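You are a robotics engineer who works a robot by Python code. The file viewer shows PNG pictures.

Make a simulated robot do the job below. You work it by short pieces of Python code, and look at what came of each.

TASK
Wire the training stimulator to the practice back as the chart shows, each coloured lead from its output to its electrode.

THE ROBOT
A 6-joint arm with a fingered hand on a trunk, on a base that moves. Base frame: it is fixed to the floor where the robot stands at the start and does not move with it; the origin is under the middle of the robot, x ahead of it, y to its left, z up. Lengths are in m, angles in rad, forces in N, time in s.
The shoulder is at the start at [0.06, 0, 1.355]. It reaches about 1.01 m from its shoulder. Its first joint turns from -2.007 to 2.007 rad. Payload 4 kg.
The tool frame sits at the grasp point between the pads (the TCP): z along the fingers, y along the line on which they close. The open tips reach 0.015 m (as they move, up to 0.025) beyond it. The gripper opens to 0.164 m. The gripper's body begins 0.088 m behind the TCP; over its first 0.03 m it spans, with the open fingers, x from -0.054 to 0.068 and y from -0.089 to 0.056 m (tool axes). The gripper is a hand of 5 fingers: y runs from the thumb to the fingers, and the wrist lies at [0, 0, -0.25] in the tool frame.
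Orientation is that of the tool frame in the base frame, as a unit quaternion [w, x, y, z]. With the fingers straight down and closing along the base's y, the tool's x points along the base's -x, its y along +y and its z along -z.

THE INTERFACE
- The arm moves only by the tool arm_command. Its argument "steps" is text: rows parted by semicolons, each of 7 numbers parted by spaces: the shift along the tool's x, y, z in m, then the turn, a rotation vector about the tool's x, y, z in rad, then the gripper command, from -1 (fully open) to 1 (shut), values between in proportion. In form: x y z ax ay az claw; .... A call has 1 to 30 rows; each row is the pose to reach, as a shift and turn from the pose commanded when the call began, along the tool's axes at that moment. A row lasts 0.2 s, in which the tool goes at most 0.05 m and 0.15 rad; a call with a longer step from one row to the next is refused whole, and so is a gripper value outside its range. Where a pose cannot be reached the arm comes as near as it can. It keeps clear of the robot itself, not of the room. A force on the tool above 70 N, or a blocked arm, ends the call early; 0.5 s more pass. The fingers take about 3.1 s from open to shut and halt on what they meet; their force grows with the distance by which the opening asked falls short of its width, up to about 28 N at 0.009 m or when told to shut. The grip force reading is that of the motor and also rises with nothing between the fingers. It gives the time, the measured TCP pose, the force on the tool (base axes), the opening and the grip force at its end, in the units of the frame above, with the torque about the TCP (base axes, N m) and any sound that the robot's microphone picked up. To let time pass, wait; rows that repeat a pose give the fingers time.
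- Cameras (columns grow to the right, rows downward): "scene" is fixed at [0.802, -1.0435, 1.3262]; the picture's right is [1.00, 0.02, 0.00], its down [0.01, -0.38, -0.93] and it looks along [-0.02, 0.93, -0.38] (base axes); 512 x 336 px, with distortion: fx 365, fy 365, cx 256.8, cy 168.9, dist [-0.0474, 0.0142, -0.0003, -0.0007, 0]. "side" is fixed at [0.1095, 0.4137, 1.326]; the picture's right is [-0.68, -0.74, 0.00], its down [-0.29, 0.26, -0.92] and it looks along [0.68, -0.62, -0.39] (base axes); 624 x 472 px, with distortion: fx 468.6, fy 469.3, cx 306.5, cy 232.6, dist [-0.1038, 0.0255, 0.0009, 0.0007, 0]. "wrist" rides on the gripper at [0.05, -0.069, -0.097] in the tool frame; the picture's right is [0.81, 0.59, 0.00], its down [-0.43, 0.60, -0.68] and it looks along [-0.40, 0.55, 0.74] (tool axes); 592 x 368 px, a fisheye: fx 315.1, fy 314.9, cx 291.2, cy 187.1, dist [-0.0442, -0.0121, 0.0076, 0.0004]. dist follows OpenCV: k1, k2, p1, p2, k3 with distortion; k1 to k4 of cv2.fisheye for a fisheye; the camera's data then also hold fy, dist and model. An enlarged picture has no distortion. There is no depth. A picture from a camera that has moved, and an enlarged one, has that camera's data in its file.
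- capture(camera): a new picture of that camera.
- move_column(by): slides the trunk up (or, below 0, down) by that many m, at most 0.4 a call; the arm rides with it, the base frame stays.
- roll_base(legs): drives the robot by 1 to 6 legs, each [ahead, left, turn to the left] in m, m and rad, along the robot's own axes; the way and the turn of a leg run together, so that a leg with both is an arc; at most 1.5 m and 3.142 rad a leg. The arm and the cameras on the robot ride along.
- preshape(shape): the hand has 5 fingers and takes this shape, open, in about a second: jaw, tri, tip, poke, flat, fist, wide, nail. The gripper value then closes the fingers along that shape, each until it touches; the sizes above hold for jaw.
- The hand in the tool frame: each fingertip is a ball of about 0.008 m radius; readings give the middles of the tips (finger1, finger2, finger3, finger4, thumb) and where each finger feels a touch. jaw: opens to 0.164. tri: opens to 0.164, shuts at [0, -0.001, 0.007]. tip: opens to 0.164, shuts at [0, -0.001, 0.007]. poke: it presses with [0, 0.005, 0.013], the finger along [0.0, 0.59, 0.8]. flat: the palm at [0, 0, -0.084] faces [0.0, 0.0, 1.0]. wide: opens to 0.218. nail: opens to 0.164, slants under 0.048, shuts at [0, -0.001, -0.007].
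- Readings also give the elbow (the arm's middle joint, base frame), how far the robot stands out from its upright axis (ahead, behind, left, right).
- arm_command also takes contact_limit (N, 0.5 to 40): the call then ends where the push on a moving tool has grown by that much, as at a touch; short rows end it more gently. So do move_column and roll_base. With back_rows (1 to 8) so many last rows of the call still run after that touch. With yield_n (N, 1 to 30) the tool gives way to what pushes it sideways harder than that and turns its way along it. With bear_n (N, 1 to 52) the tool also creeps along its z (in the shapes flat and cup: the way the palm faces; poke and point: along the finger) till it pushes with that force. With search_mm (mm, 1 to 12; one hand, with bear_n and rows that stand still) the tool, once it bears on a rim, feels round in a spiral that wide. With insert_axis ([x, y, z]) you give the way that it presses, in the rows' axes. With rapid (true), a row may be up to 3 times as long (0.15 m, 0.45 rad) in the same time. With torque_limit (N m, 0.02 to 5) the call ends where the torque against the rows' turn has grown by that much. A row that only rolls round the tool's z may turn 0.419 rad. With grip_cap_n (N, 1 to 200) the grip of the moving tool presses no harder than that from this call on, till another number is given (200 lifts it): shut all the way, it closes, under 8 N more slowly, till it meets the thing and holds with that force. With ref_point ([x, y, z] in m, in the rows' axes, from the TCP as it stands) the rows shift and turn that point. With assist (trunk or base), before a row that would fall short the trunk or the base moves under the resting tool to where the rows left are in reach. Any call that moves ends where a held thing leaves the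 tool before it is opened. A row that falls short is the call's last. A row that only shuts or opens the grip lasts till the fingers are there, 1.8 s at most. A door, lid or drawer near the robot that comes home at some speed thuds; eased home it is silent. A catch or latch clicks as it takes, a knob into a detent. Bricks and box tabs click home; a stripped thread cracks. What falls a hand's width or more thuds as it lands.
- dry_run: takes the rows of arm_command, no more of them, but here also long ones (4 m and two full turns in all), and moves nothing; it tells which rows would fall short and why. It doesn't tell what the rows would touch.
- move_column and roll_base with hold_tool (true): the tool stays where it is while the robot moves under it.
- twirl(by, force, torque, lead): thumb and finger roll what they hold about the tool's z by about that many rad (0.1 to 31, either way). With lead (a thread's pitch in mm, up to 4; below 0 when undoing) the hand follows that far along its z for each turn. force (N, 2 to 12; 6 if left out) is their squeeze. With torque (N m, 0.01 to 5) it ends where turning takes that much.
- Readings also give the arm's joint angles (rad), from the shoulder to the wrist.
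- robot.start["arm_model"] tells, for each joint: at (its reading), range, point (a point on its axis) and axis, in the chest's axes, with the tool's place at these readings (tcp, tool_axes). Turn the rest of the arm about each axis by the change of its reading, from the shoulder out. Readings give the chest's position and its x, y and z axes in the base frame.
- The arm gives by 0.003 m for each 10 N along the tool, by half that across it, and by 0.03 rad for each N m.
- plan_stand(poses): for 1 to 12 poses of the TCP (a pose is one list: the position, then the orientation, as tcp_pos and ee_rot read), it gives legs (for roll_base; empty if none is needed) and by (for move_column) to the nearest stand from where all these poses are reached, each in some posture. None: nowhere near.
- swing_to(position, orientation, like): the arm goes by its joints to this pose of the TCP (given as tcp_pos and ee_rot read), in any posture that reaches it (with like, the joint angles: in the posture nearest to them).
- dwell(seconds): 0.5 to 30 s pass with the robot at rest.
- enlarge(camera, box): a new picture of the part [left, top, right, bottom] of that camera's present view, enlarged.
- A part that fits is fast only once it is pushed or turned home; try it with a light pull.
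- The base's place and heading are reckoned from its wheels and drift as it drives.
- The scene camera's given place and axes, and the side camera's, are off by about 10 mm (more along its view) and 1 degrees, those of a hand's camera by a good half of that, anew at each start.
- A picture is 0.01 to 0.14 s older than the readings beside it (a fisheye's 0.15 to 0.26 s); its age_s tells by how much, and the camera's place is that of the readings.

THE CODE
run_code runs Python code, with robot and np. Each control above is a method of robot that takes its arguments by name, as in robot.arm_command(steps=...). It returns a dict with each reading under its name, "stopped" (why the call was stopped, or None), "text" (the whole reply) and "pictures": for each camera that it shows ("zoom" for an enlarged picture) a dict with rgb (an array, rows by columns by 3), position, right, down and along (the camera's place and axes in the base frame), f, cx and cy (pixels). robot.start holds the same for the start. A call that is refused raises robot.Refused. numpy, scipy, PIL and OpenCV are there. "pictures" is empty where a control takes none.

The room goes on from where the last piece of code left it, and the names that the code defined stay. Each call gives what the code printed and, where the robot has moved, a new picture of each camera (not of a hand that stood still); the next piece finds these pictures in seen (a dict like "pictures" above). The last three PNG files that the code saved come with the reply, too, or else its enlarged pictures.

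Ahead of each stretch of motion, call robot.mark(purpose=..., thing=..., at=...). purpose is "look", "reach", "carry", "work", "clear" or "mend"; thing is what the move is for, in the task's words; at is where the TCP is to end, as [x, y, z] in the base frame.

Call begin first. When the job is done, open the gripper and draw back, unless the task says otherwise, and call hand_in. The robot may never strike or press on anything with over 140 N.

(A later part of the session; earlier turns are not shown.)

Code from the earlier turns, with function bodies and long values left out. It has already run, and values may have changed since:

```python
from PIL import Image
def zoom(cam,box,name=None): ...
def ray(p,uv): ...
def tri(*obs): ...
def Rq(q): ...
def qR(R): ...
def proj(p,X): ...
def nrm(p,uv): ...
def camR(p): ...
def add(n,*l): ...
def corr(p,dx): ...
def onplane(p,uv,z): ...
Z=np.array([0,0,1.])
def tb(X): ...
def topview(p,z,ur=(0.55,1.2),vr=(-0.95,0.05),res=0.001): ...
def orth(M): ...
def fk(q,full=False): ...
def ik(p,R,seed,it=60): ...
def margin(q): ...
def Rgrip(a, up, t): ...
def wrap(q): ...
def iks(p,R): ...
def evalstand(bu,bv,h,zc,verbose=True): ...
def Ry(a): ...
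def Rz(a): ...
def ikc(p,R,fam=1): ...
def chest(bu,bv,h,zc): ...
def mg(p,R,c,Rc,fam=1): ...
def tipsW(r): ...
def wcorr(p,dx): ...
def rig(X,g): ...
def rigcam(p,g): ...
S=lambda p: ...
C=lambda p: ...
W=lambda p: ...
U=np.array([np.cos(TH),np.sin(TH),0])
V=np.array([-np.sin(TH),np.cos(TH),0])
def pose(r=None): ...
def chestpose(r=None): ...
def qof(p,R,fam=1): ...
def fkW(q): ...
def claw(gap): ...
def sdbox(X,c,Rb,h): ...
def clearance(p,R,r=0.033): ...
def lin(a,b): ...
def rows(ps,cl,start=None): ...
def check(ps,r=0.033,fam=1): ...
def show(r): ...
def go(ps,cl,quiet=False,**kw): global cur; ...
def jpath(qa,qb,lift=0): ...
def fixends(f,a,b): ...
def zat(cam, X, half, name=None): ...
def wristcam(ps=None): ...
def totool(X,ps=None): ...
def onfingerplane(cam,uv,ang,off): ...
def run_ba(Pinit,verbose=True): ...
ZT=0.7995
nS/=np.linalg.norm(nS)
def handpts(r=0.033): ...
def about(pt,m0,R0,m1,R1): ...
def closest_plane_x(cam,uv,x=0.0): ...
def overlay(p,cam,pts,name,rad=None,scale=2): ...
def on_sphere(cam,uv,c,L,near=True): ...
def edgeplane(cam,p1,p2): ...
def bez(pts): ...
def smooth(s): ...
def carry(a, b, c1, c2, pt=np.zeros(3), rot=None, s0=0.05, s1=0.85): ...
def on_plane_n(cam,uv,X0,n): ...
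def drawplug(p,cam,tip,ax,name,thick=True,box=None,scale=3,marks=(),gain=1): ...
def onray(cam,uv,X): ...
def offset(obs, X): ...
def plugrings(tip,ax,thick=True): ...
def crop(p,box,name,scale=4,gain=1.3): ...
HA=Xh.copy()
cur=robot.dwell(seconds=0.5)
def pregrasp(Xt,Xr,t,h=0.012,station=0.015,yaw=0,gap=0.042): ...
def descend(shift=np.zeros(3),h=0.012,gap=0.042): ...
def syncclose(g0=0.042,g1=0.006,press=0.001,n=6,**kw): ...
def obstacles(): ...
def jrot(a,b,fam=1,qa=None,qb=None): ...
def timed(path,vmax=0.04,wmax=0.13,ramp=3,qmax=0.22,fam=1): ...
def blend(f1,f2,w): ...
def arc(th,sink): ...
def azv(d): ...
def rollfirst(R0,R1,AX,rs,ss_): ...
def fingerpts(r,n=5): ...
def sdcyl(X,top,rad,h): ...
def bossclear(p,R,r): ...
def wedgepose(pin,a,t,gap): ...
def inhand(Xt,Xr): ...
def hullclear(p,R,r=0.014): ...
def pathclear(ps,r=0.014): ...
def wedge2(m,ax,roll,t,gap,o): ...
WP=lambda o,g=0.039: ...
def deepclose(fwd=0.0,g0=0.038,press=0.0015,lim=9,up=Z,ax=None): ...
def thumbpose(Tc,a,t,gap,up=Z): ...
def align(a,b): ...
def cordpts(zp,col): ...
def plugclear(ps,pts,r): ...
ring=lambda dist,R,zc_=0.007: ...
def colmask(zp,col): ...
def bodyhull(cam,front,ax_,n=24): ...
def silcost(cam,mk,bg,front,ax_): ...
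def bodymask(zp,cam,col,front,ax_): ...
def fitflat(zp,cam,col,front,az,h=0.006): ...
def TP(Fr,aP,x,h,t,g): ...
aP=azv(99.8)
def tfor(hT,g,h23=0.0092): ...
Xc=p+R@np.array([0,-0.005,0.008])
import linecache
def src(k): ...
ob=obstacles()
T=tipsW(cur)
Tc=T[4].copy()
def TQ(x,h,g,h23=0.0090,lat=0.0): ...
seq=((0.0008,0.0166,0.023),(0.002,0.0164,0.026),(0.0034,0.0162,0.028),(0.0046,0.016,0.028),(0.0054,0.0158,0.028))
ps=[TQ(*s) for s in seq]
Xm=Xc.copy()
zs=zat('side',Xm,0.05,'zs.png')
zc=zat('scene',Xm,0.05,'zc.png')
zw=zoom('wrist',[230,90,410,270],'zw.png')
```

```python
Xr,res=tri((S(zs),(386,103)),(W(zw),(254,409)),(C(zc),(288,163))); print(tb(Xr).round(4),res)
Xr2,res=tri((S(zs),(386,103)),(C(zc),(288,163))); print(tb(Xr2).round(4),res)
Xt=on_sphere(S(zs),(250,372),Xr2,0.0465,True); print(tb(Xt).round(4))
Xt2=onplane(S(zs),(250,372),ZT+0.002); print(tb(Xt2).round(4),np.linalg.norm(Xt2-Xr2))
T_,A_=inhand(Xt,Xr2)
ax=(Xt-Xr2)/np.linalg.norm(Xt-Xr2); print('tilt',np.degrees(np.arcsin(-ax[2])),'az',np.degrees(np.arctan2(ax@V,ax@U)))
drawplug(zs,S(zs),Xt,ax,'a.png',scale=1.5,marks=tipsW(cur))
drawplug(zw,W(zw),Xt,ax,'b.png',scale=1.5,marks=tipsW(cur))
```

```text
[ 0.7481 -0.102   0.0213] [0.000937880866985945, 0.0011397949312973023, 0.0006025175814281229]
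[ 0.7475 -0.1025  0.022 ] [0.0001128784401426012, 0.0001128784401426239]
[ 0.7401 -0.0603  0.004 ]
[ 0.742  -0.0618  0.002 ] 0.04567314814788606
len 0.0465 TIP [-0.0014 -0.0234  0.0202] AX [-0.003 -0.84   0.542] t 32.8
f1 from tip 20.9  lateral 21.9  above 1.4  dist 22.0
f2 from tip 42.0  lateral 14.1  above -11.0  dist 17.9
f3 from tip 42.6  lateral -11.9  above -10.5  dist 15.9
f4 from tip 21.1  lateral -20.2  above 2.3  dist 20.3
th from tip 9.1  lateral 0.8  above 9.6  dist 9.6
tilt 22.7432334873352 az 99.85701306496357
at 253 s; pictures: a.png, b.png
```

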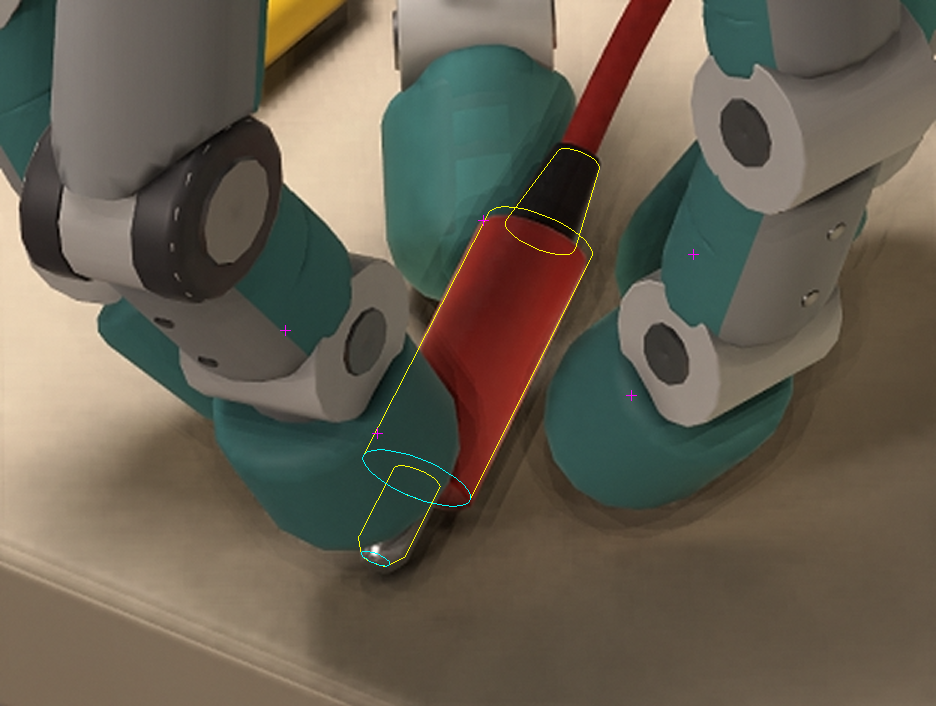

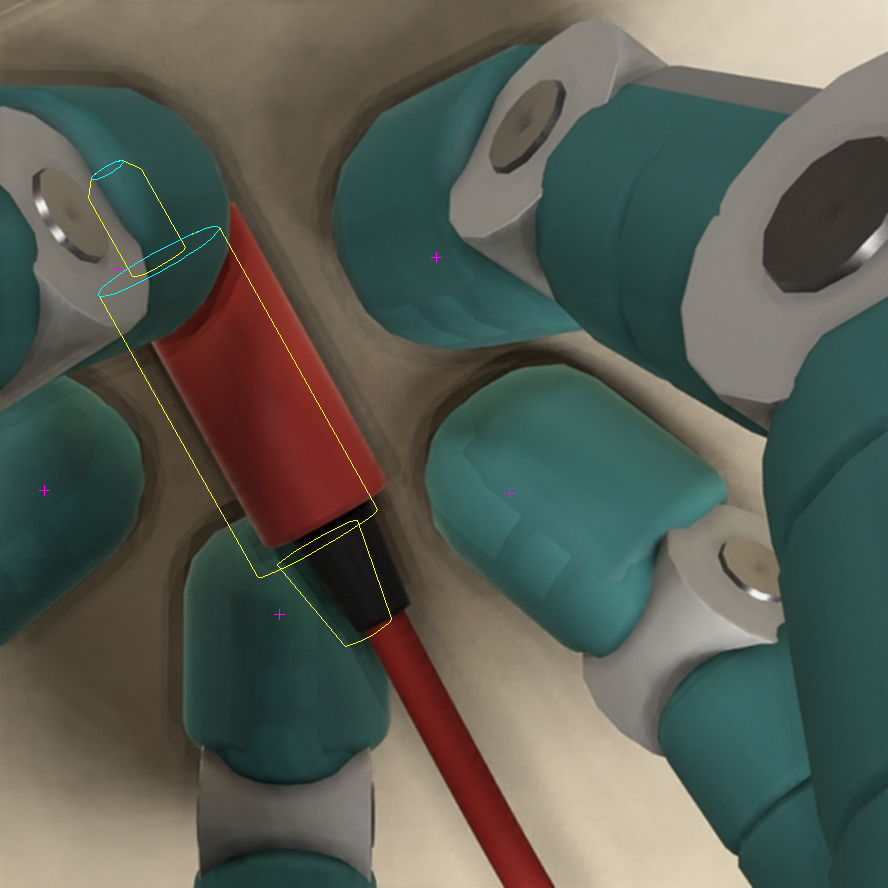

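```python
seq=((0.0055,0.0158,0.0245),(0.0060,0.0158,0.0245),(0.0062,0.0158,0.021),(0.0066,0.0158,0.021))
ps=[TQ(*s,h23=0.0096,lat=0.0003) for s in seq]
print([round(tfor(s[1],s[2],0.0096),1) for s in seq])
r=go(ps,[claw(s[2]) for s in seq],grip_cap_n=1,contact_limit=6.0)
print(np.array([tb(x) for x in tipsW(cur)]).round(4))
zs=zat('side',Xm,0.05,'zs.png'); zc=zat('scene',Xm,0.05,'zc.png'); zw=zoom('wrist',[230,90,410,270],'zw.png')
```

```text
[np.float64(9.7), np.float64(9.7), np.float64(10.7), np.float64(10.7)]
time: 254.2
tcp_pos: [0.7219, 0.1982, 0.8172]
ee_rot: [-0.085, 0.959, 0.269, -0.024]
ft_force: [0.0, -0.7, 0.7]
wrist_torque: [0.02, -0.03, -0.03]
finger_gap: 0.0277
grip_force: 1.0
shape: jaw
fingertips: [[0.0186, -0.0055, 0.0062], [0.0127, 0.0157, 0.006], [-0.0122, 0.0156, 0.0064], [-0.0191, -0.0071, 0.006], [-0.0001, -0.0201, 0.0063]]
touch: [-, [0.0063, 0.0159, 0.011], [-0.0062, 0.0158, 0.0099], -, -]
joint angles: [-0.941, 1.293, 0.0, 1.401, 0.424, 0.408, 1.571]
elbow: [0.6195, -0.0088, 1.4128]
joints allow a turn about the tool's z of: [1.396, -4.538]
trunk travel left (down, up): [-0.883, 0.107]
robot x, y, heading: [0.3492, -0.2908, -0.01]
stands out: [0.45, 0.328, 0.591, 0.308]
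chest position: [0.3522, -0.2874, 1.353]
chest axes: [[1.0, -0.0073, -0.0011], [0.0073, 1.0, -0.0028], [0.0011, 0.0028, 1.0]]
[[ 0.7614 -0.0714  0.0126]
 [ 0.7592 -0.093   0.009 ]
 [ 0.7346 -0.0971  0.0087]
 [ 0.724  -0.0763  0.013 ]
 [ 0.7406 -0.0604  0.015 ]]
at 254 s; pictures: scene, wrist, side, zs.png, zc.png, zw.png
```

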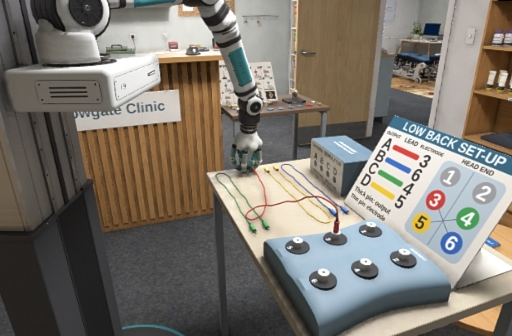

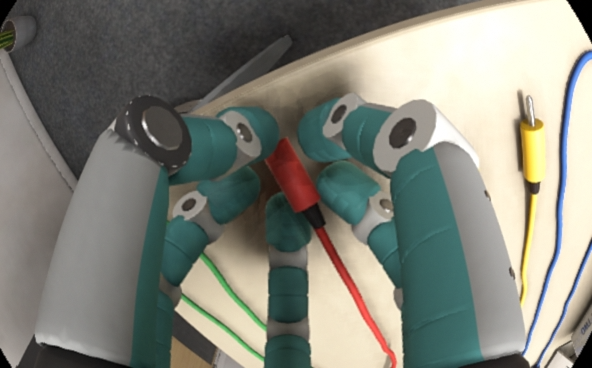

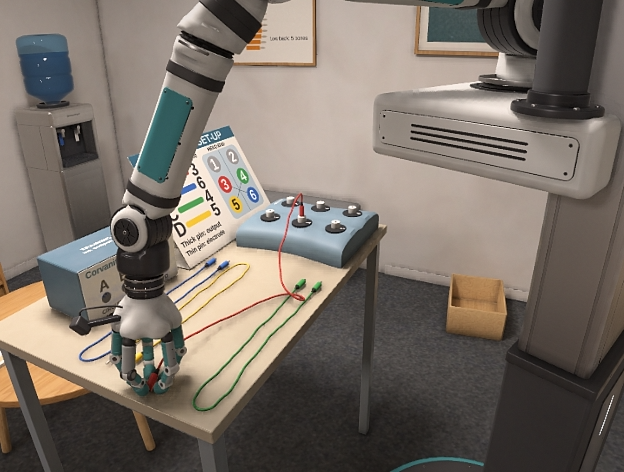

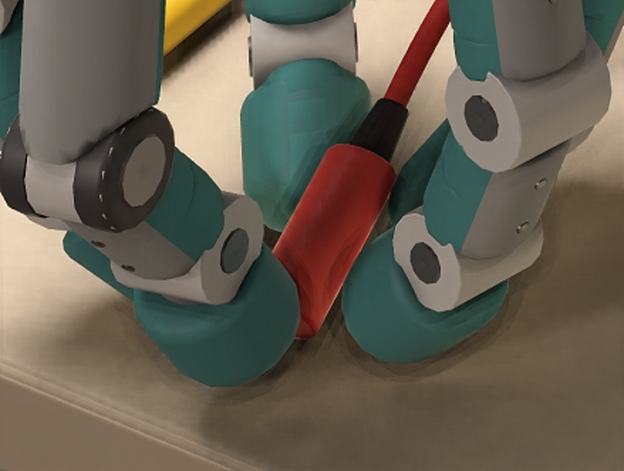

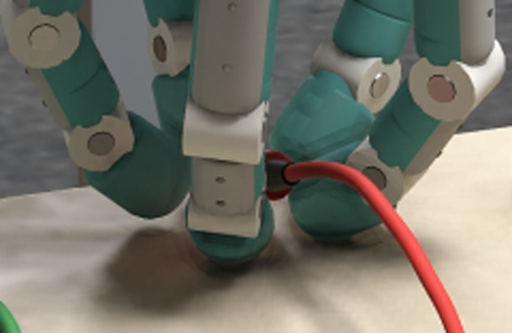

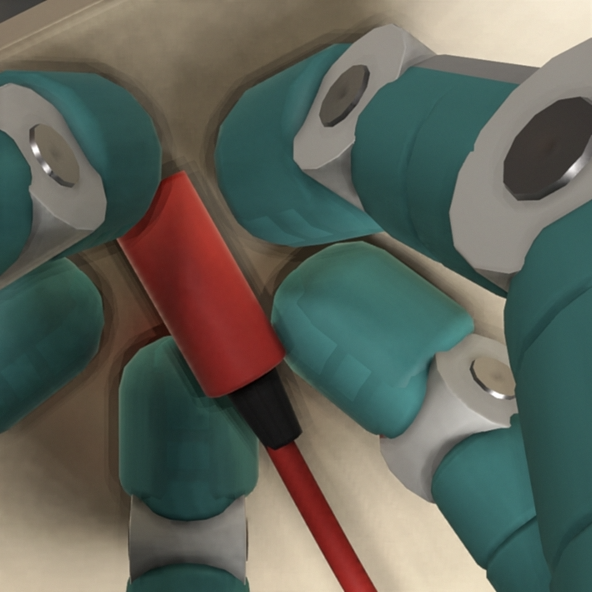

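```python
Xr,res=tri((S(zs),(394,104)),(W(zw),(283,438)),(C(zc),(288,171))); print(tb(Xr).round(4),res)
Xr2,res=tri((S(zs),(394,104)),(C(zc),(288,171))); print(tb(Xr2).round(4),res)
tl=np.arcsin((tb(Xr2)[2]-0.0072)/0.037); ax=aP*np.cos(tl)-Z*np.sin(tl); Xt=Xr2+ax*0.0462
print('tilt',np.degrees(tl))
T_,A_=inhand(Xt,Xr2)
drawplug(zs,S(zs),Xt,ax,'a.png',scale=1.5,marks=tipsW(cur))
drawplug(zw,W(zw),Xt,ax,'b.png',scale=1.5,marks=tipsW(cur))
```

```text
[ 0.748  -0.103   0.0197] [0.0015095328113373177, 0.0017355583083063788, 0.0008710674541027453]
[ 0.7471 -0.1039  0.0207] [0.0003063859556040378, 0.00030638595560396206]
tilt 21.382032955549757
len 0.0462 TIP [-0.0011 -0.0172  0.0171] AX [-0.    -0.852  0.523] t 31.5
f1 from tip 15.7  lateral 19.7  above 3.2  dist 19.9
f2 from tip 33.9  lateral 13.8  above -7.7  dist 15.8
f3 from tip 33.6  lateral -11.1  above -8.0  dist 13.7
f4 from tip 14.4  lateral -18.0  above 4.2  dist 18.5
th from tip 3.2  lateral 1.0  above 10.8  dist 10.8
at 254 s; pictures: a.png, b.png
```

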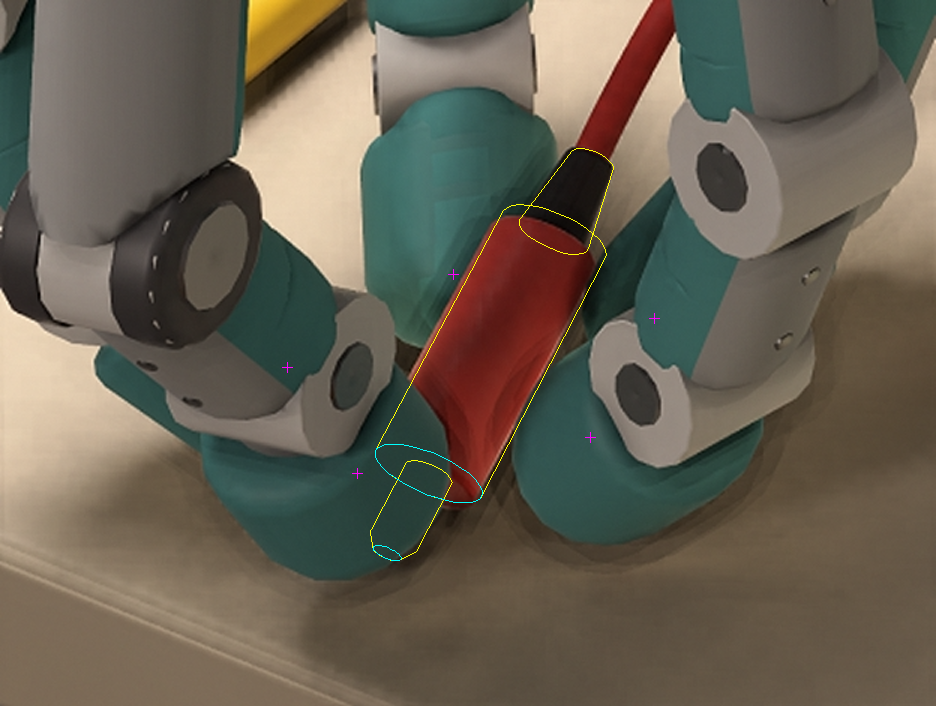

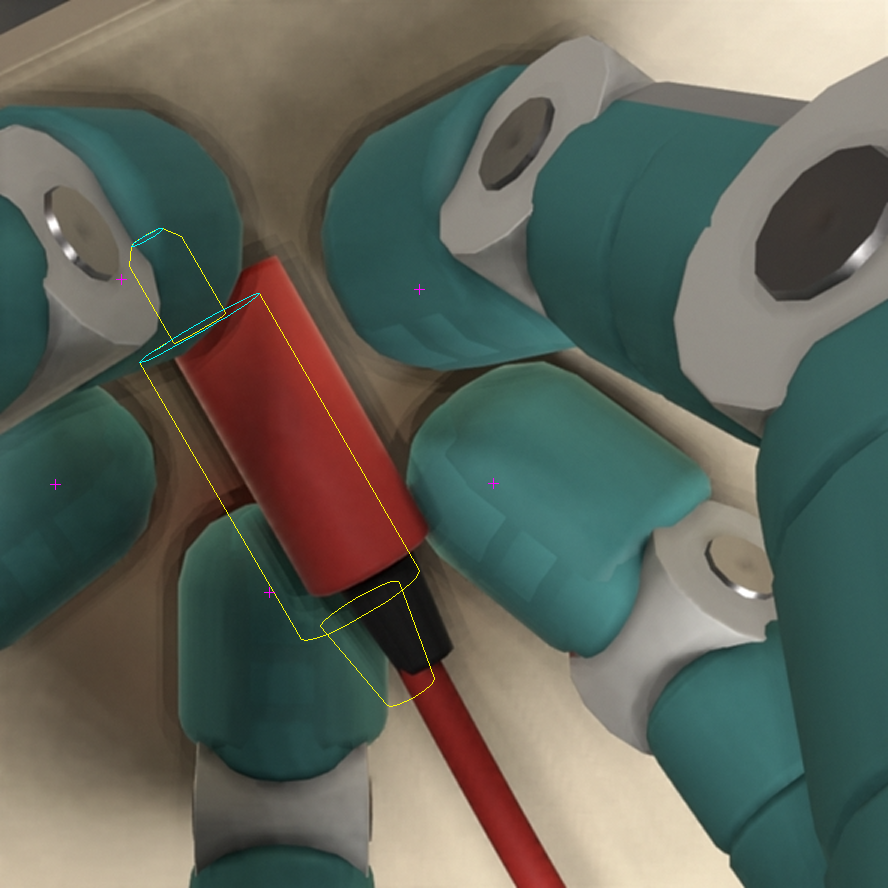

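```python
p_,R_=pose(); PV2=np.array([0,0.0157,0.0045]); m0=p_+R_@PV2
ps=[]
for t,z in ((14,0.0002),(19,0.0003),(24,0.0006),(28,0.001)):
    R=Rgrip(aP,Z,np.radians(t)); ps.append((m0+Z*z-R@PV2,R))
print(pathclear(ps,0.020))
r=go(ps,claw(0.021),contact_limit=5.0)
print(np.array([tb(x) for x in tipsW(cur)]).round(4))
zs=zat('side',Xm,0.05,'zs.png'); zc=zat('scene',Xm,0.05,'zc.png'); zw=zoom('wrist',[230,90,410,270],'zw.png')
```

```text
{'table': 0.0011}
time: 255.5
tcp_pos: [0.7242, 0.1966, 0.8226]
ee_rot: [-0.234, 0.934, 0.262, -0.068]
ft_force: [-0.7, -0.6, 0.4]
wrist_torque: [0.01, 0.0, -0.02]
finger_gap: 0.0276
grip_force: 1.0
shape: jaw
fingertips: [[0.0186, -0.0055, 0.0062], [0.0127, 0.0157, 0.006], [-0.0122, 0.0156, 0.0064], [-0.0191, -0.0071, 0.006], [-0.0001, -0.0201, 0.0063]]
joint angles: [-0.806, 1.316, 0.0, 1.449, 1.134, 0.532, 0.78]
elbow: [0.658, -0.0418, 1.404]
joints allow a turn about the tool's z of: [2.094, -3.665]
trunk travel left (down, up): [-0.883, 0.107]
robot x, y, heading: [0.3492, -0.2908, -0.01]
stands out: [0.489, 0.328, 0.55, 0.308]
chest position: [0.3528, -0.2878, 1.353]
chest axes: [[1.0, -0.0072, -0.0015], [0.0072, 1.0, -0.0025], [0.0016, 0.0025, 1.0]]
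[[ 0.7628 -0.0725  0.0202]
 [ 0.7601 -0.092   0.0103]
 [ 0.7355 -0.096   0.0101]
 [ 0.7254 -0.0776  0.0213]
 [ 0.7422 -0.063   0.027 ]]
at 255 s; pictures: scene, wrist, side, zs.png, zc.png, zw.png
```

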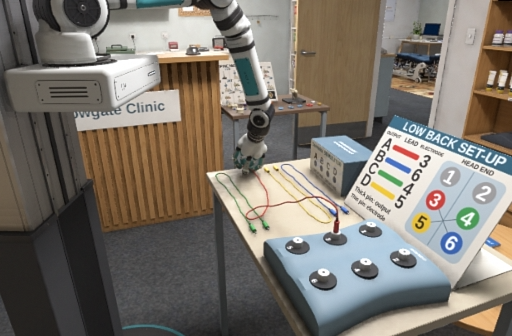

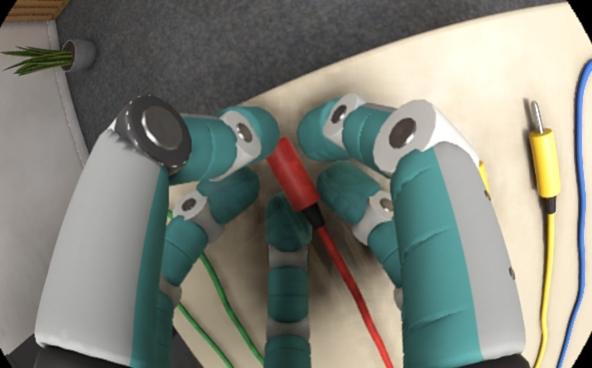

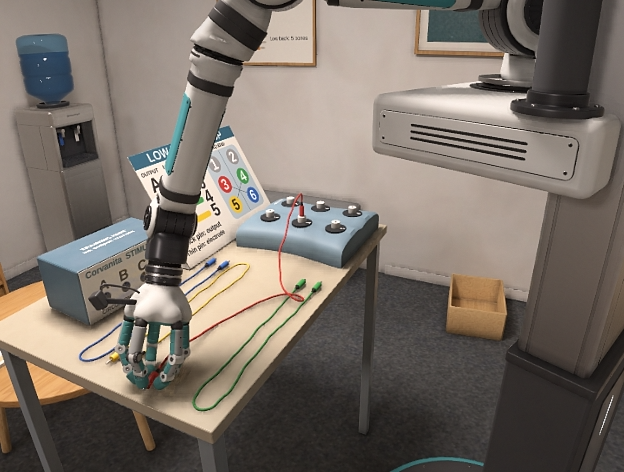

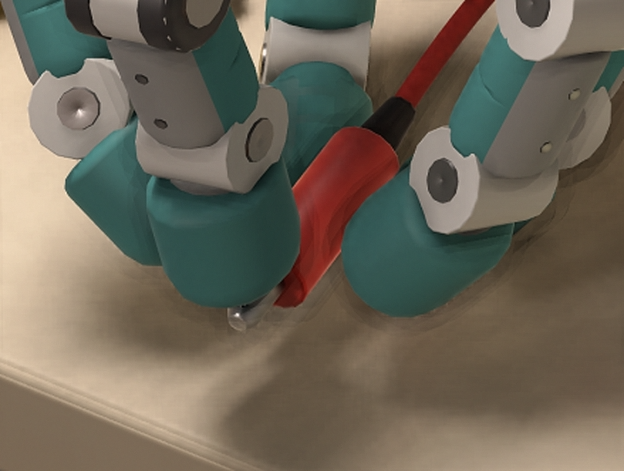

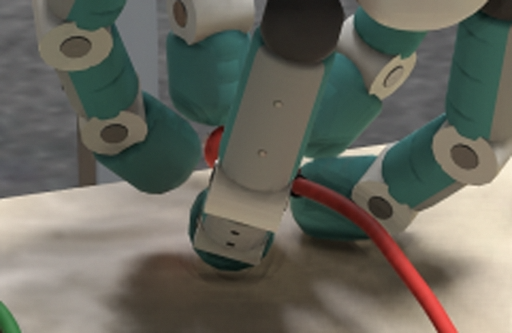

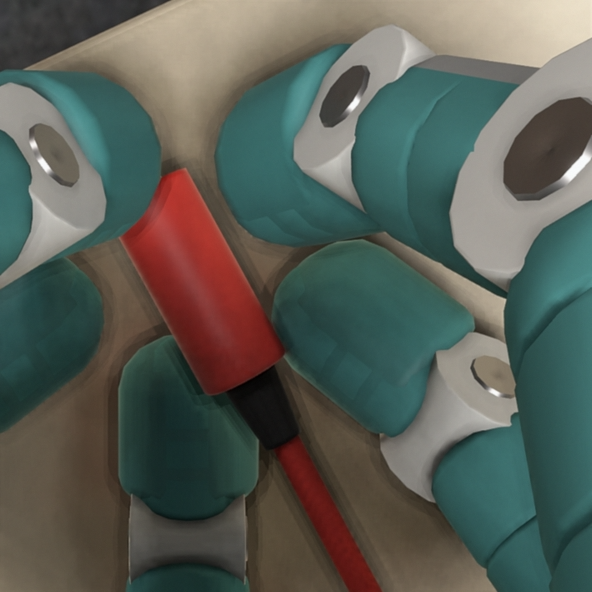

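```python
p_,R_=pose()
ps=[(p_-R_[:,1]*0.001,R_),(p_-R_[:,1]*0.0018,R_)]
r=go(ps,claw(0.028))
print(np.array([tb(x) for x in tipsW(cur)]).round(4))
zs=zat('side',Xm,0.05,'zs.png'); zc=zat('scene',Xm,0.05,'zc.png'); zw=zoom('wrist',[230,90,410,270],'zw.png')
```

```text
time: 256.2
tcp_pos: [0.7221, 0.1975, 0.8225]
ee_rot: [-0.233, 0.934, 0.262, -0.066]
ft_force: [0.8, -0.1, -0.3]
wrist_torque: [-0.01, -0.02, 0.01]
finger_gap: 0.0271
grip_force: 0.0
shape: jaw
fingertips: [[0.0212, -0.0071, 0.0081], [0.0134, 0.0175, 0.0065], [-0.0129, 0.0169, 0.0069], [-0.0191, -0.0069, 0.0071], [0.0005, -0.0222, 0.0067]]
touch: [-, -, [-0.0085, 0.0173, 0.0144], -, -]
joint angles: [-0.81, 1.314, 0.0, 1.45, 1.136, 0.531, 0.782]
elbow: [0.6562, -0.0394, 1.4066]
joints allow a turn about the tool's z of: [2.094, -3.665]
trunk travel left (down, up): [-0.883, 0.107]
robot x, y, heading: [0.3492, -0.2908, -0.01]
stands out: [0.487, 0.328, 0.552, 0.308]
chest position: [0.3524, -0.2876, 1.353]
chest axes: [[1.0, -0.0073, -0.0013], [0.0073, 1.0, -0.0027], [0.0013, 0.0027, 1.0]]
[[ 0.7633 -0.0682  0.0192]
 [ 0.7594 -0.0917  0.009 ]
 [ 0.7334 -0.0954  0.009 ]
 [ 0.7237 -0.0757  0.02  ]
 [ 0.7408 -0.0592  0.0275]]
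at 256 s; pictures: scene, wrist, side, zs.png, zc.png, zw.png
```

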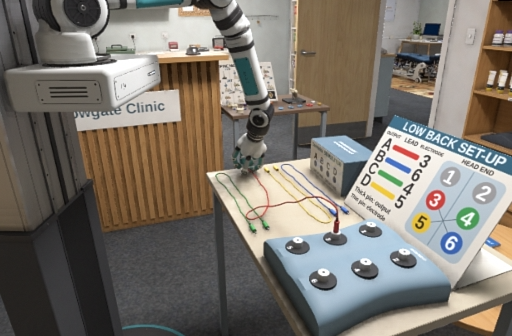

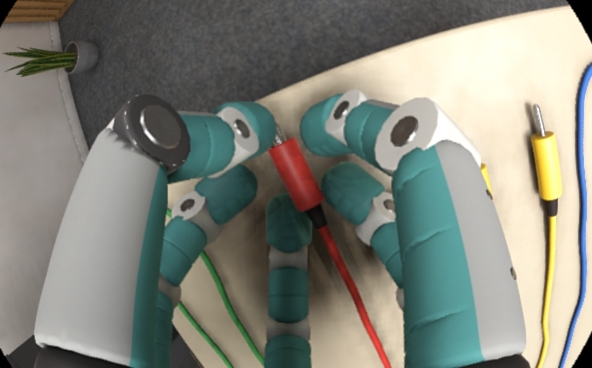

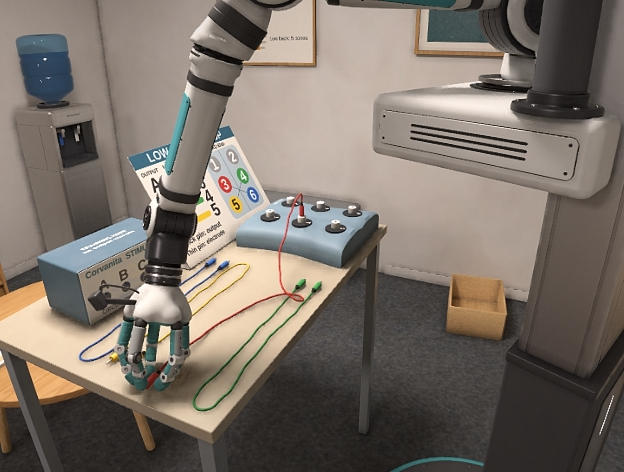

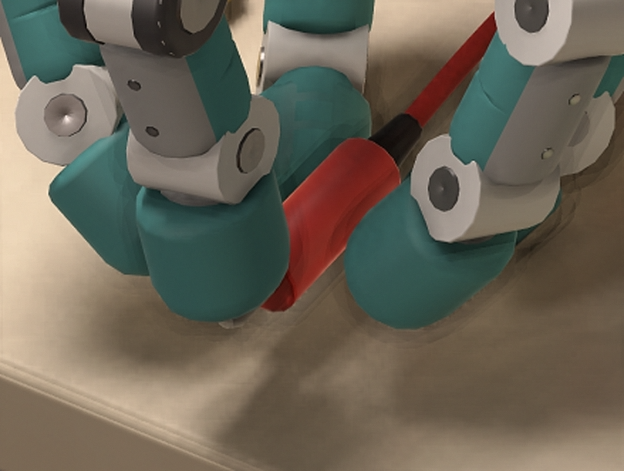

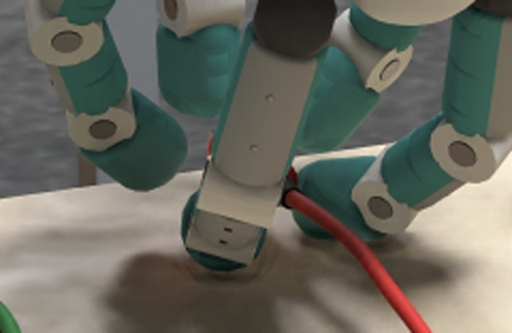

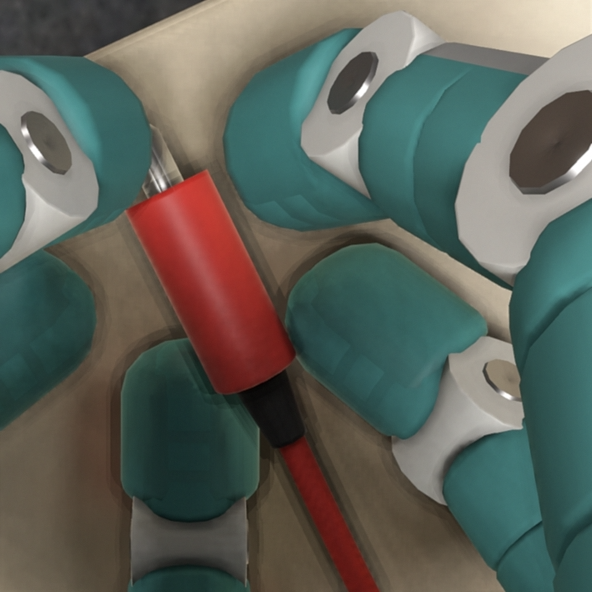

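```python
Xr,res=tri((S(zs),(412,128)),(W(zw),(289,437)),(C(zc),(289,192))); print(tb(Xr).round(4),res)
Xr2,res=tri((S(zs),(412,128)),(C(zc),(289,192))); print(tb(Xr2).round(4),res)
Xt=on_sphere(S(zs),(226,319),Xr2,0.0465,True); print(tb(Xt).round(4))
T_,A_=inhand(Xt,Xr2)
ax=(Xt-Xr2)/np.linalg.norm(Xt-Xr2); print('tilt',np.degrees(np.arcsin(-ax[2])),'az',np.degrees(np.arctan2(ax@V,ax@U)))
drawplug(zs,S(zs),Xt,ax,'a.png',scale=1.5,marks=tipsW(cur))
drawplug(zw,W(zw),Xt,ax,'b.png',scale=1.5,marks=tipsW(cur))
zc2=zat('scene',Xm,0.16,'zc2.png')
```

```text
[ 0.7477 -0.1046  0.0144] [0.0018169592407985796, 0.0022023306578066995, 0.0011494409261618367]
[ 0.7463 -0.1055  0.0155] [0.00036357764129431075, 0.0003635776412944634]
[ 0.7419 -0.0592  0.0148]
len 0.0465 TIP [ 0.0016 -0.016   0.0179] AX [ 0.077 -0.873  0.482] t 28.9
f1 from tip 11.0  lateral 20.4  above 4.2  dist 20.9
f2 from tip 33.9  lateral 14.4  above -6.3  dist 15.7
f3 from tip 35.2  lateral -11.8  above -6.3  dist 13.4
f4 from tip 14.8  lateral -19.6  above 5.0  dist 20.3
th from tip 0.1  lateral -1.1  above 12.8  dist 12.8
tilt 0.8830787781672175 az 95.37964185576536
at 256 s; pictures: a.png, b.png, zc2.png
```

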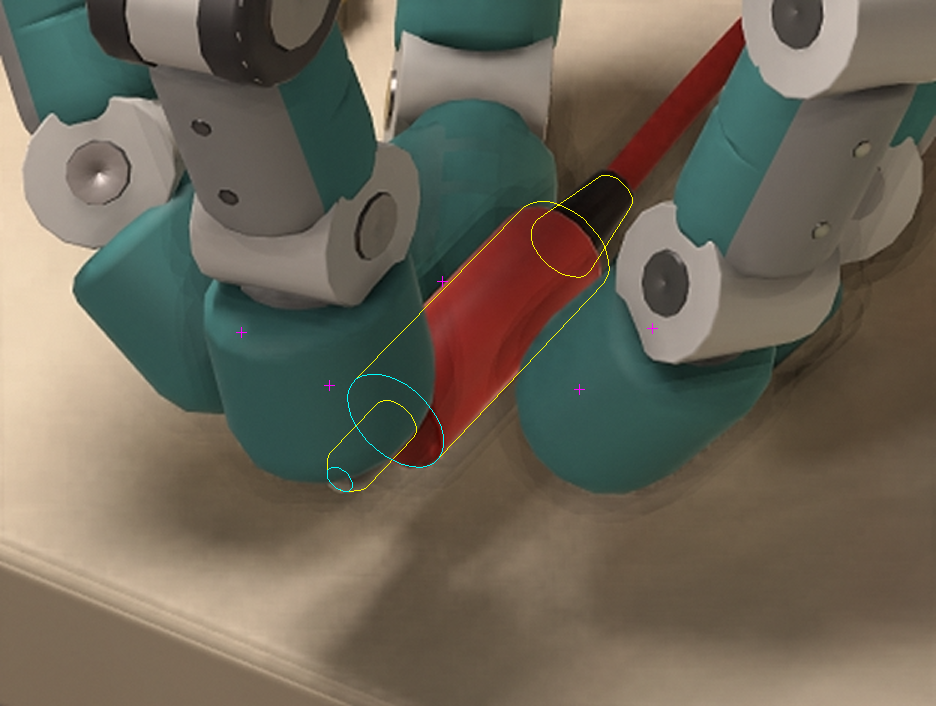

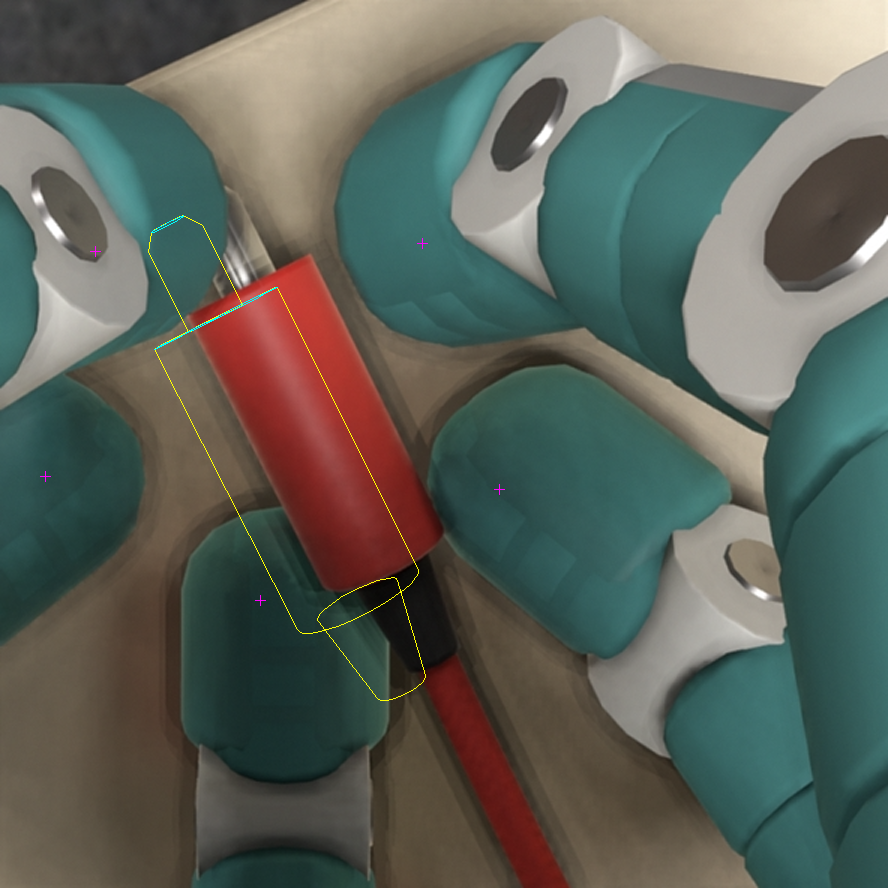

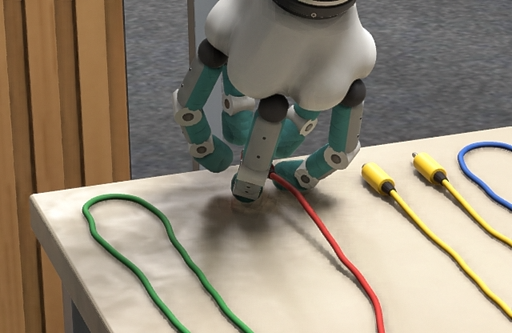

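```python
p_,R_=pose(); PV2=np.array([0,0.0172,0.0050]); m0=p_+R_@PV2
ps=[]
for t,z in ((32,0.0002),(38,0.0005),(44,0.001),(48,0.0018)):
    R=Rgrip(aP,Z,np.radians(t)); ps.append((m0+Z*z-R@PV2,R))
print([hullclear(*x,0.022) for x in ps]); check(ps,0.022)
r=go(ps,claw(0.028),contact_limit=3.0)
print(np.array([tb(x) for x in tipsW(cur)]).round(4))
zs=zat('side',Xm,0.05,'zs.png'); zc=zat('scene',Xm,0.05,'zc.png'); zw=zoom('wrist',[230,90,410,270],'zw.png')
```

```text
[{'table': 0.0015}, {'table': 0.0018}, {'table': 0.0023}, {'table': 0.002}]
rows 4 min margin [1.173  1.2807 1.1155 1.4661 0.5655 2.3248] min|j5| 0.58 max dq [0.0423 0.0383 0.0257 0.0907 0.1012 0.1172]
{'table': 0.0015, 'stim': 0.1446, 'chart': 0.2343, 'back': 0.2991, 'E1': 0.3698, 'E2': 0.4826, 'E3': 0.3634, 'E4': 0.4768, 'E5': 0.3708, 'E6': 0.4828} end q [-0.6745  1.4246  1.3876  1.3962  0.8482  0.4392]
time: 257.9
tcp_pos: [0.7242, 0.1925, 0.8294]
ee_rot: [-0.394, 0.878, 0.248, -0.112]
ft_force: [0.0, 0.6, 0.7]
wrist_torque: [0.0, -0.04, -0.01]
finger_gap: 0.0279
grip_force: 0.1
shape: jaw
fingertips: [[0.0212, -0.0071, 0.0081], [0.0126, 0.0174, 0.0057], [-0.0128, 0.0178, 0.0073], [-0.0211, -0.0063, 0.006], [0.0005, -0.0222, 0.0067]]
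joint angles: [-0.675, 1.428, 0.0, 1.386, 1.398, 0.855, 0.438]
elbow: [0.6872, -0.0738, 1.3645]
joints allow a turn about the tool's z of: [2.443, -3.316]
trunk travel left (down, up): [-0.883, 0.107]
robot x, y, heading: [0.3492, -0.2908, -0.01]
stands out: [0.535, 0.328, 0.522, 0.308]
chest position: [0.3527, -0.2879, 1.353]
chest axes: [[1.0, -0.0073, -0.0015], [0.0073, 1.0, -0.0025], [0.0015, 0.0025, 1.0]]
[[ 0.7633 -0.0728  0.0298]
 [ 0.7579 -0.0921  0.0131]
 [ 0.7327 -0.0956  0.0118]
 [ 0.722  -0.0823  0.0306]
 [ 0.7413 -0.0676  0.042 ]]
at 258 s; pictures: scene, wrist, side, zs.png, zc.png, zw.png
```

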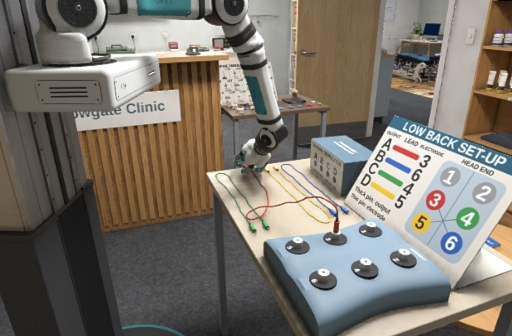

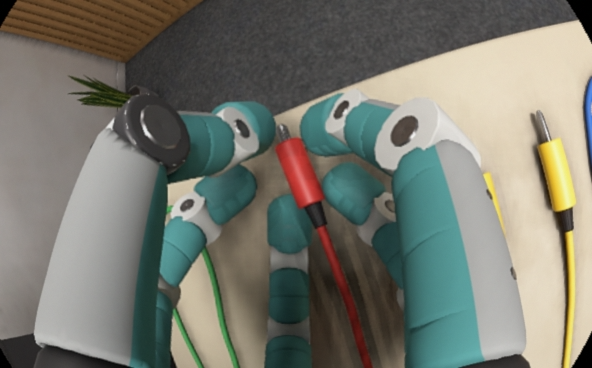

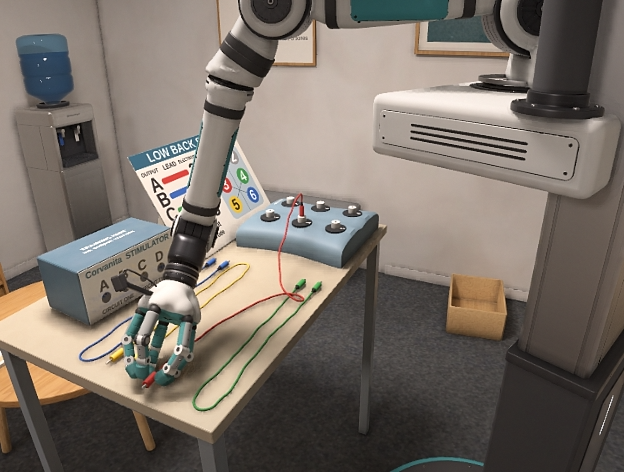

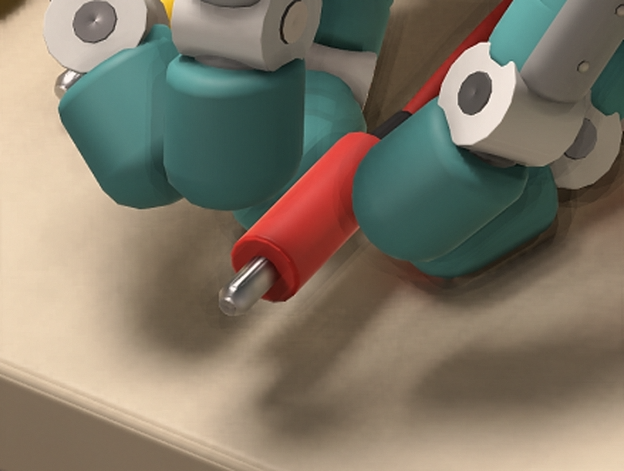

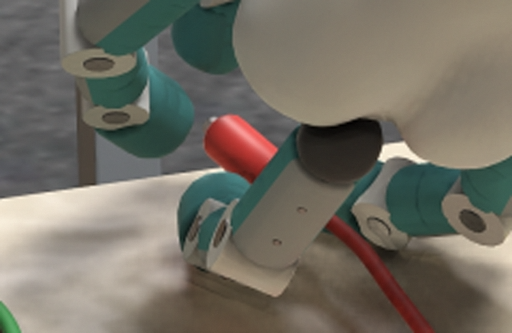

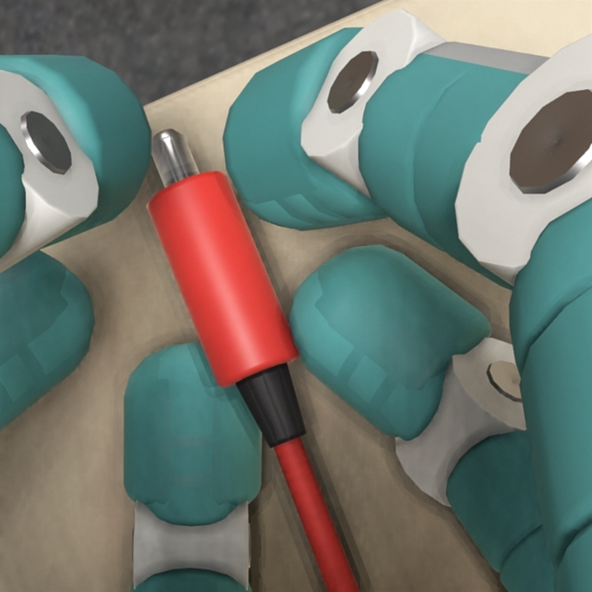

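```python
Xt,res=tri((S(zs),(227,303)),(C(zc),(212,121))); print(tb(Xt).round(4),res)
Xt3,res=tri((S(zs),(227,303)),(C(zc),(212,121)),(W(zw),(164,135))); print(tb(Xt3).round(4),res)
Xr3,res=tri((S(zs),(407,119)),(W(zw),(288,440))); print(tb(Xr3).round(4),res)
Xt2,res=tri((S(zs),(227,303)),(W(zw),(164,135))); print(tb(Xt2).round(4),res)
inhand(Xt2,Xr3)
Xr=on_sphere(S(zs),(407,119),Xt,0.0465,False); print(tb(Xr).round(4))
T_,A_=inhand(Xt,Xr)
ax=(Xt-Xr)/np.linalg.norm(Xt-Xr); print('tilt',np.degrees(np.arcsin(-ax[2])),'az',np.degrees(np.arctan2(ax@V,ax@U)))
```

```text
[ 0.742  -0.06    0.0174] [7.394617013306477e-05, 7.394617013299035e-05]
[ 0.7427 -0.0595  0.017 ] [0.0008711847255379673, 0.0005044632867412036, 0.0010877433804655796]
[ 0.7488 -0.1058  0.0151] [0.0012269028664006606, 0.001226902866400701]
[ 0.743  -0.0597  0.0167] [0.000924108815831493, 0.0009241088158315104]
len 0.0465 TIP [ 0.0036 -0.0083  0.0291] AX [ 0.05  -0.69   0.722] t 46.3
f1 from tip 15.1  lateral 18.4  above 13.7  dist 22.9
f2 from tip 34.2  lateral 10.7  above -2.4  dist 11.0
f3 from tip 34.5  lateral -14.7  above -3.8  dist 15.2
f4 from tip 19.3  lateral -23.7  above 14.5  dist 27.8
th from tip 6.7  lateral -2.7  above 25.5  dist 25.7
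[ 0.7474 -0.1061  0.0161]
len 0.0465 TIP [ 0.0025 -0.0087  0.0286] AX [ 0.057 -0.683  0.728] t 46.8
f1 from tip 15.0  lateral 19.6  above 12.9  dist 23.5
f2 from tip 33.9  lateral 12.1  above -3.3  dist 12.5
f3 from tip 34.5  lateral -13.3  above -4.7  dist 14.1
f4 from tip 19.4  lateral -22.5  above 13.8  dist 26.4
th from tip 6.8  lateral -1.6  above 24.9  dist 24.9
tilt -1.5243577492894873 az 96.76094491004051
at 258 s; pictures: none, as the robot has not moved
```

```python
p_,R_=pose()
robot.mark(purpose='carry',thing='red lead, thick pin to output A',at=list(map(float,HA-nS*0.04)))
hs=(0.0,0.0005,0.0015,0.003,0.006,0.010,0.015,0.02,0.024); gs=(0.023,0.019,0.015,0.011,0.007,0.003,0,0,0)
r=go([(p_+Z*h,R_) for h in hs],[claw(g) for g in gs],grip_cap_n=6)
Xm=pose()[0]+pose()[1]@np.array([0,0,0.012])
zs=zat('side',Xm,0.05,'zs.png'); zc=zat('scene',Xm,0.05,'zc.png'); zw=zoom('wrist',[230,90,410,270],'zw.png')
```

```text
time: 260.9
tcp_pos: [0.7243, 0.1918, 0.8523]
ee_rot: [-0.395, 0.878, 0.247, -0.112]
ft_force: [0.4, -0.2, -0.8]
wrist_torque: [0.0, 0.0, 0.0]
finger_gap: 0.026
grip_force: 6.1
shape: jaw
fingertips: [[0.0123, -0.0031, 0.0027], [0.0122, 0.0119, 0.0033], [-0.0112, 0.0122, 0.0043], [-0.0118, -0.0038, 0.0015], [0.0003, -0.0147, 0.0028]]
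touch: [[0.0058, -0.0016, 0.006], [0.0065, 0.0105, 0.0017], [-0.0065, 0.0105, 0.002], -, -]
joint angles: [-0.672, 1.361, 0.0, 1.447, 1.393, 0.855, 0.443]
elbow: [0.6909, -0.0753, 1.388]
joints allow a turn about the tool's z of: [2.443, -3.316]
trunk travel left (down, up): [-0.883, 0.107]
robot x, y, heading: [0.3492, -0.2908, -0.01]
stands out: [0.536, 0.328, 0.515, 0.308]
chest position: [0.3528, -0.2879, 1.353]
chest axes: [[1.0, -0.0073, -0.0015], [0.0073, 1.0, -0.0024], [0.0015, 0.0024, 1.0]]
at 261 s; pictures: scene, wrist, side, zs.png, zc.png, zw.png
```

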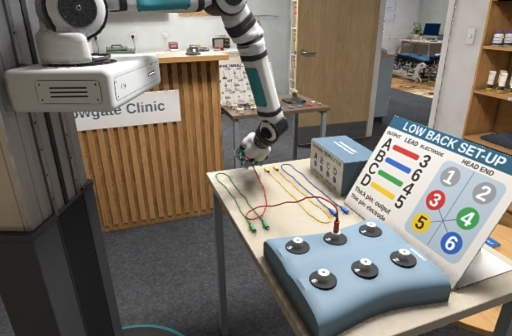

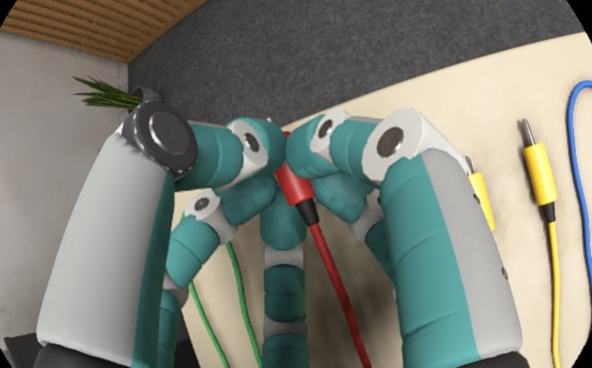

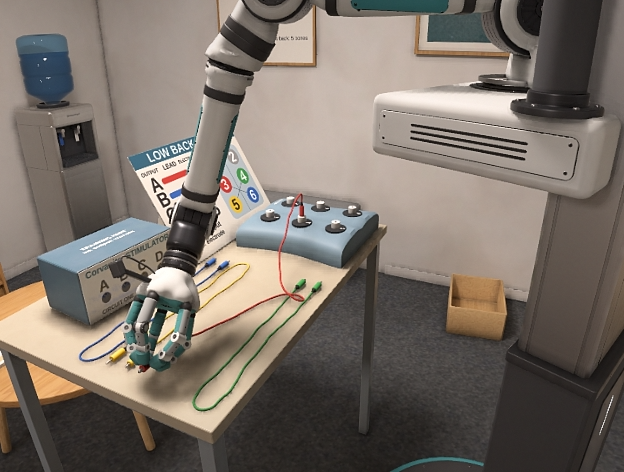

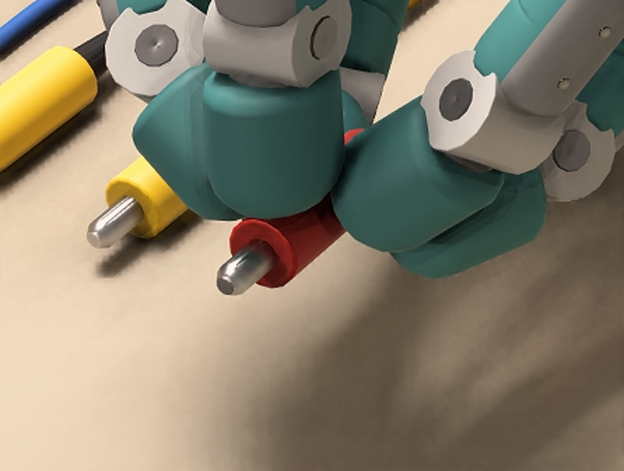

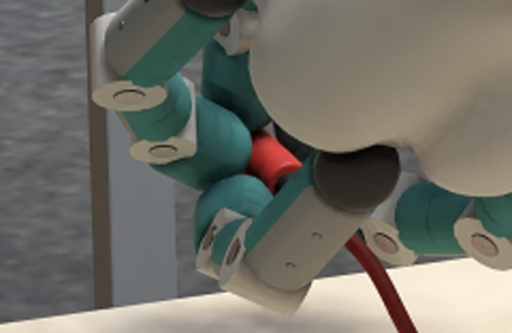

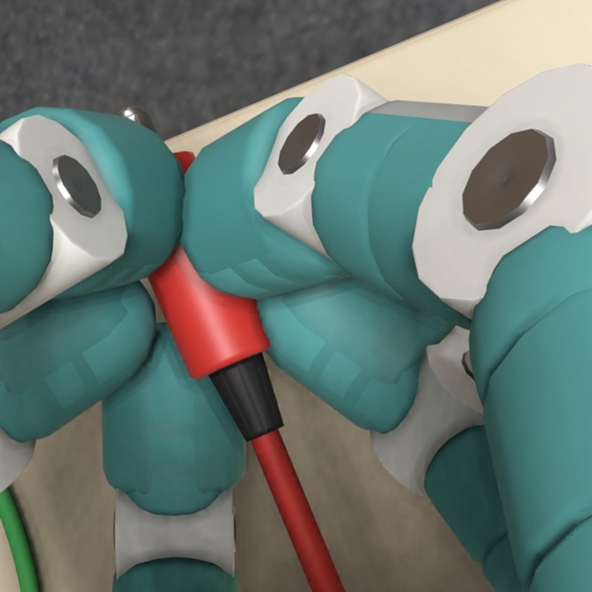

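```python
Xt2,res=tri((S(zs),(226,285)),(W(zw),(130,114))); print(tb(Xt2).round(4),res)
Xr3=on_sphere(W(zw),(264,433),Xt2,0.0465,True); Xr4=on_sphere(W(zw),(264,433),Xt2,0.0465,False)
Xf,res=tri((S(zs),(263,253)),(W(zw),(158,170))); print(tb(Xf).round(4),res)
for X in (Xr3,Xr4): print(tb(X).round(4)); inhand(Xt2,X)
# rear face centre from scene + wrist
Xb,res=tri((C(zc),(289,177)),(W(zw),(231,357))); print('rear',tb(Xb).round(4),res,np.linalg.norm(Xb-Xt2))
d=(Xt2-Xb)/np.linalg.norm(Xt2-Xb); inhand(Xt2,Xt2-d*0.0465)
drawplug(zs,S(zs),Xt2,d,'a.png',scale=1.5,marks=tipsW(cur))
drawplug(zw,W(zw),Xt2,d,'b.png',scale=1.5,marks=tipsW(cur))
drawplug(zc,C(zc),Xt2,d,'c.png',scale=1.5,marks=tipsW(cur))
```

```text
[ 0.7428 -0.0592  0.0489] [0.0013138406111036414, 0.0013138406111037353]
[ 0.7442 -0.0678  0.0479] [0.00163888352351363, 0.0016388835235136802]
[ 0.7542 -0.1037  0.056 ]
len 0.0465 TIP [ 0.0037 -0.016   0.0239] AX [-0.075 -0.539  0.839] t 57.3
f1 from tip 25.3  lateral 6.7  above 0.6  dist 6.8
f2 from tip 32.9  lateral 6.1  above -12.3  dist 13.7
f3 from tip 30.5  lateral -17.2  above -13.1  dist 21.6
f4 from tip 24.1  lateral -17.3  above 1.9  dist 17.4
th from tip 18.1  lateral -4.7  above 10.3  dist 11.4
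[ 0.7455 -0.1037  0.036 ]
len 0.0465 TIP [ 0.0037 -0.016   0.0239] AX [ 0.108 -0.842  0.529] t 32.2
f1 from tip 21.1  lateral 10.9  above 11.1  dist 15.6
f2 from tip 33.4  lateral 12.1  above 2.6  dist 12.5
f3 from tip 35.7  lateral -11.0  above 1.6  dist 11.2
f4 from tip 23.7  lateral -12.9  above 12.4  dist 18.0
th from tip 12.6  lateral -2.0  above 17.1  dist 17.3
rear [ 0.7476 -0.093   0.046 ] [0.00038765965229108735, 0.00038765965229113544] 0.03427009202777036
len 0.0465 TIP [ 0.0037 -0.016   0.0239] AX [ 0.032 -0.723  0.69 ] t 43.6
f1 from tip 23.6  lateral 9.4  above 6.4  dist 11.4
f2 from tip 34.1  lateral 9.6  above -4.4  dist 10.6
f3 from tip 34.3  lateral -13.8  above -5.3  dist 14.8
f4 from tip 24.7  lateral -14.7  above 7.8  dist 16.6
th from tip 15.5  lateral -2.9  above 14.4  dist 14.6
at 261 s; pictures: a.png, b.png, c.png
```

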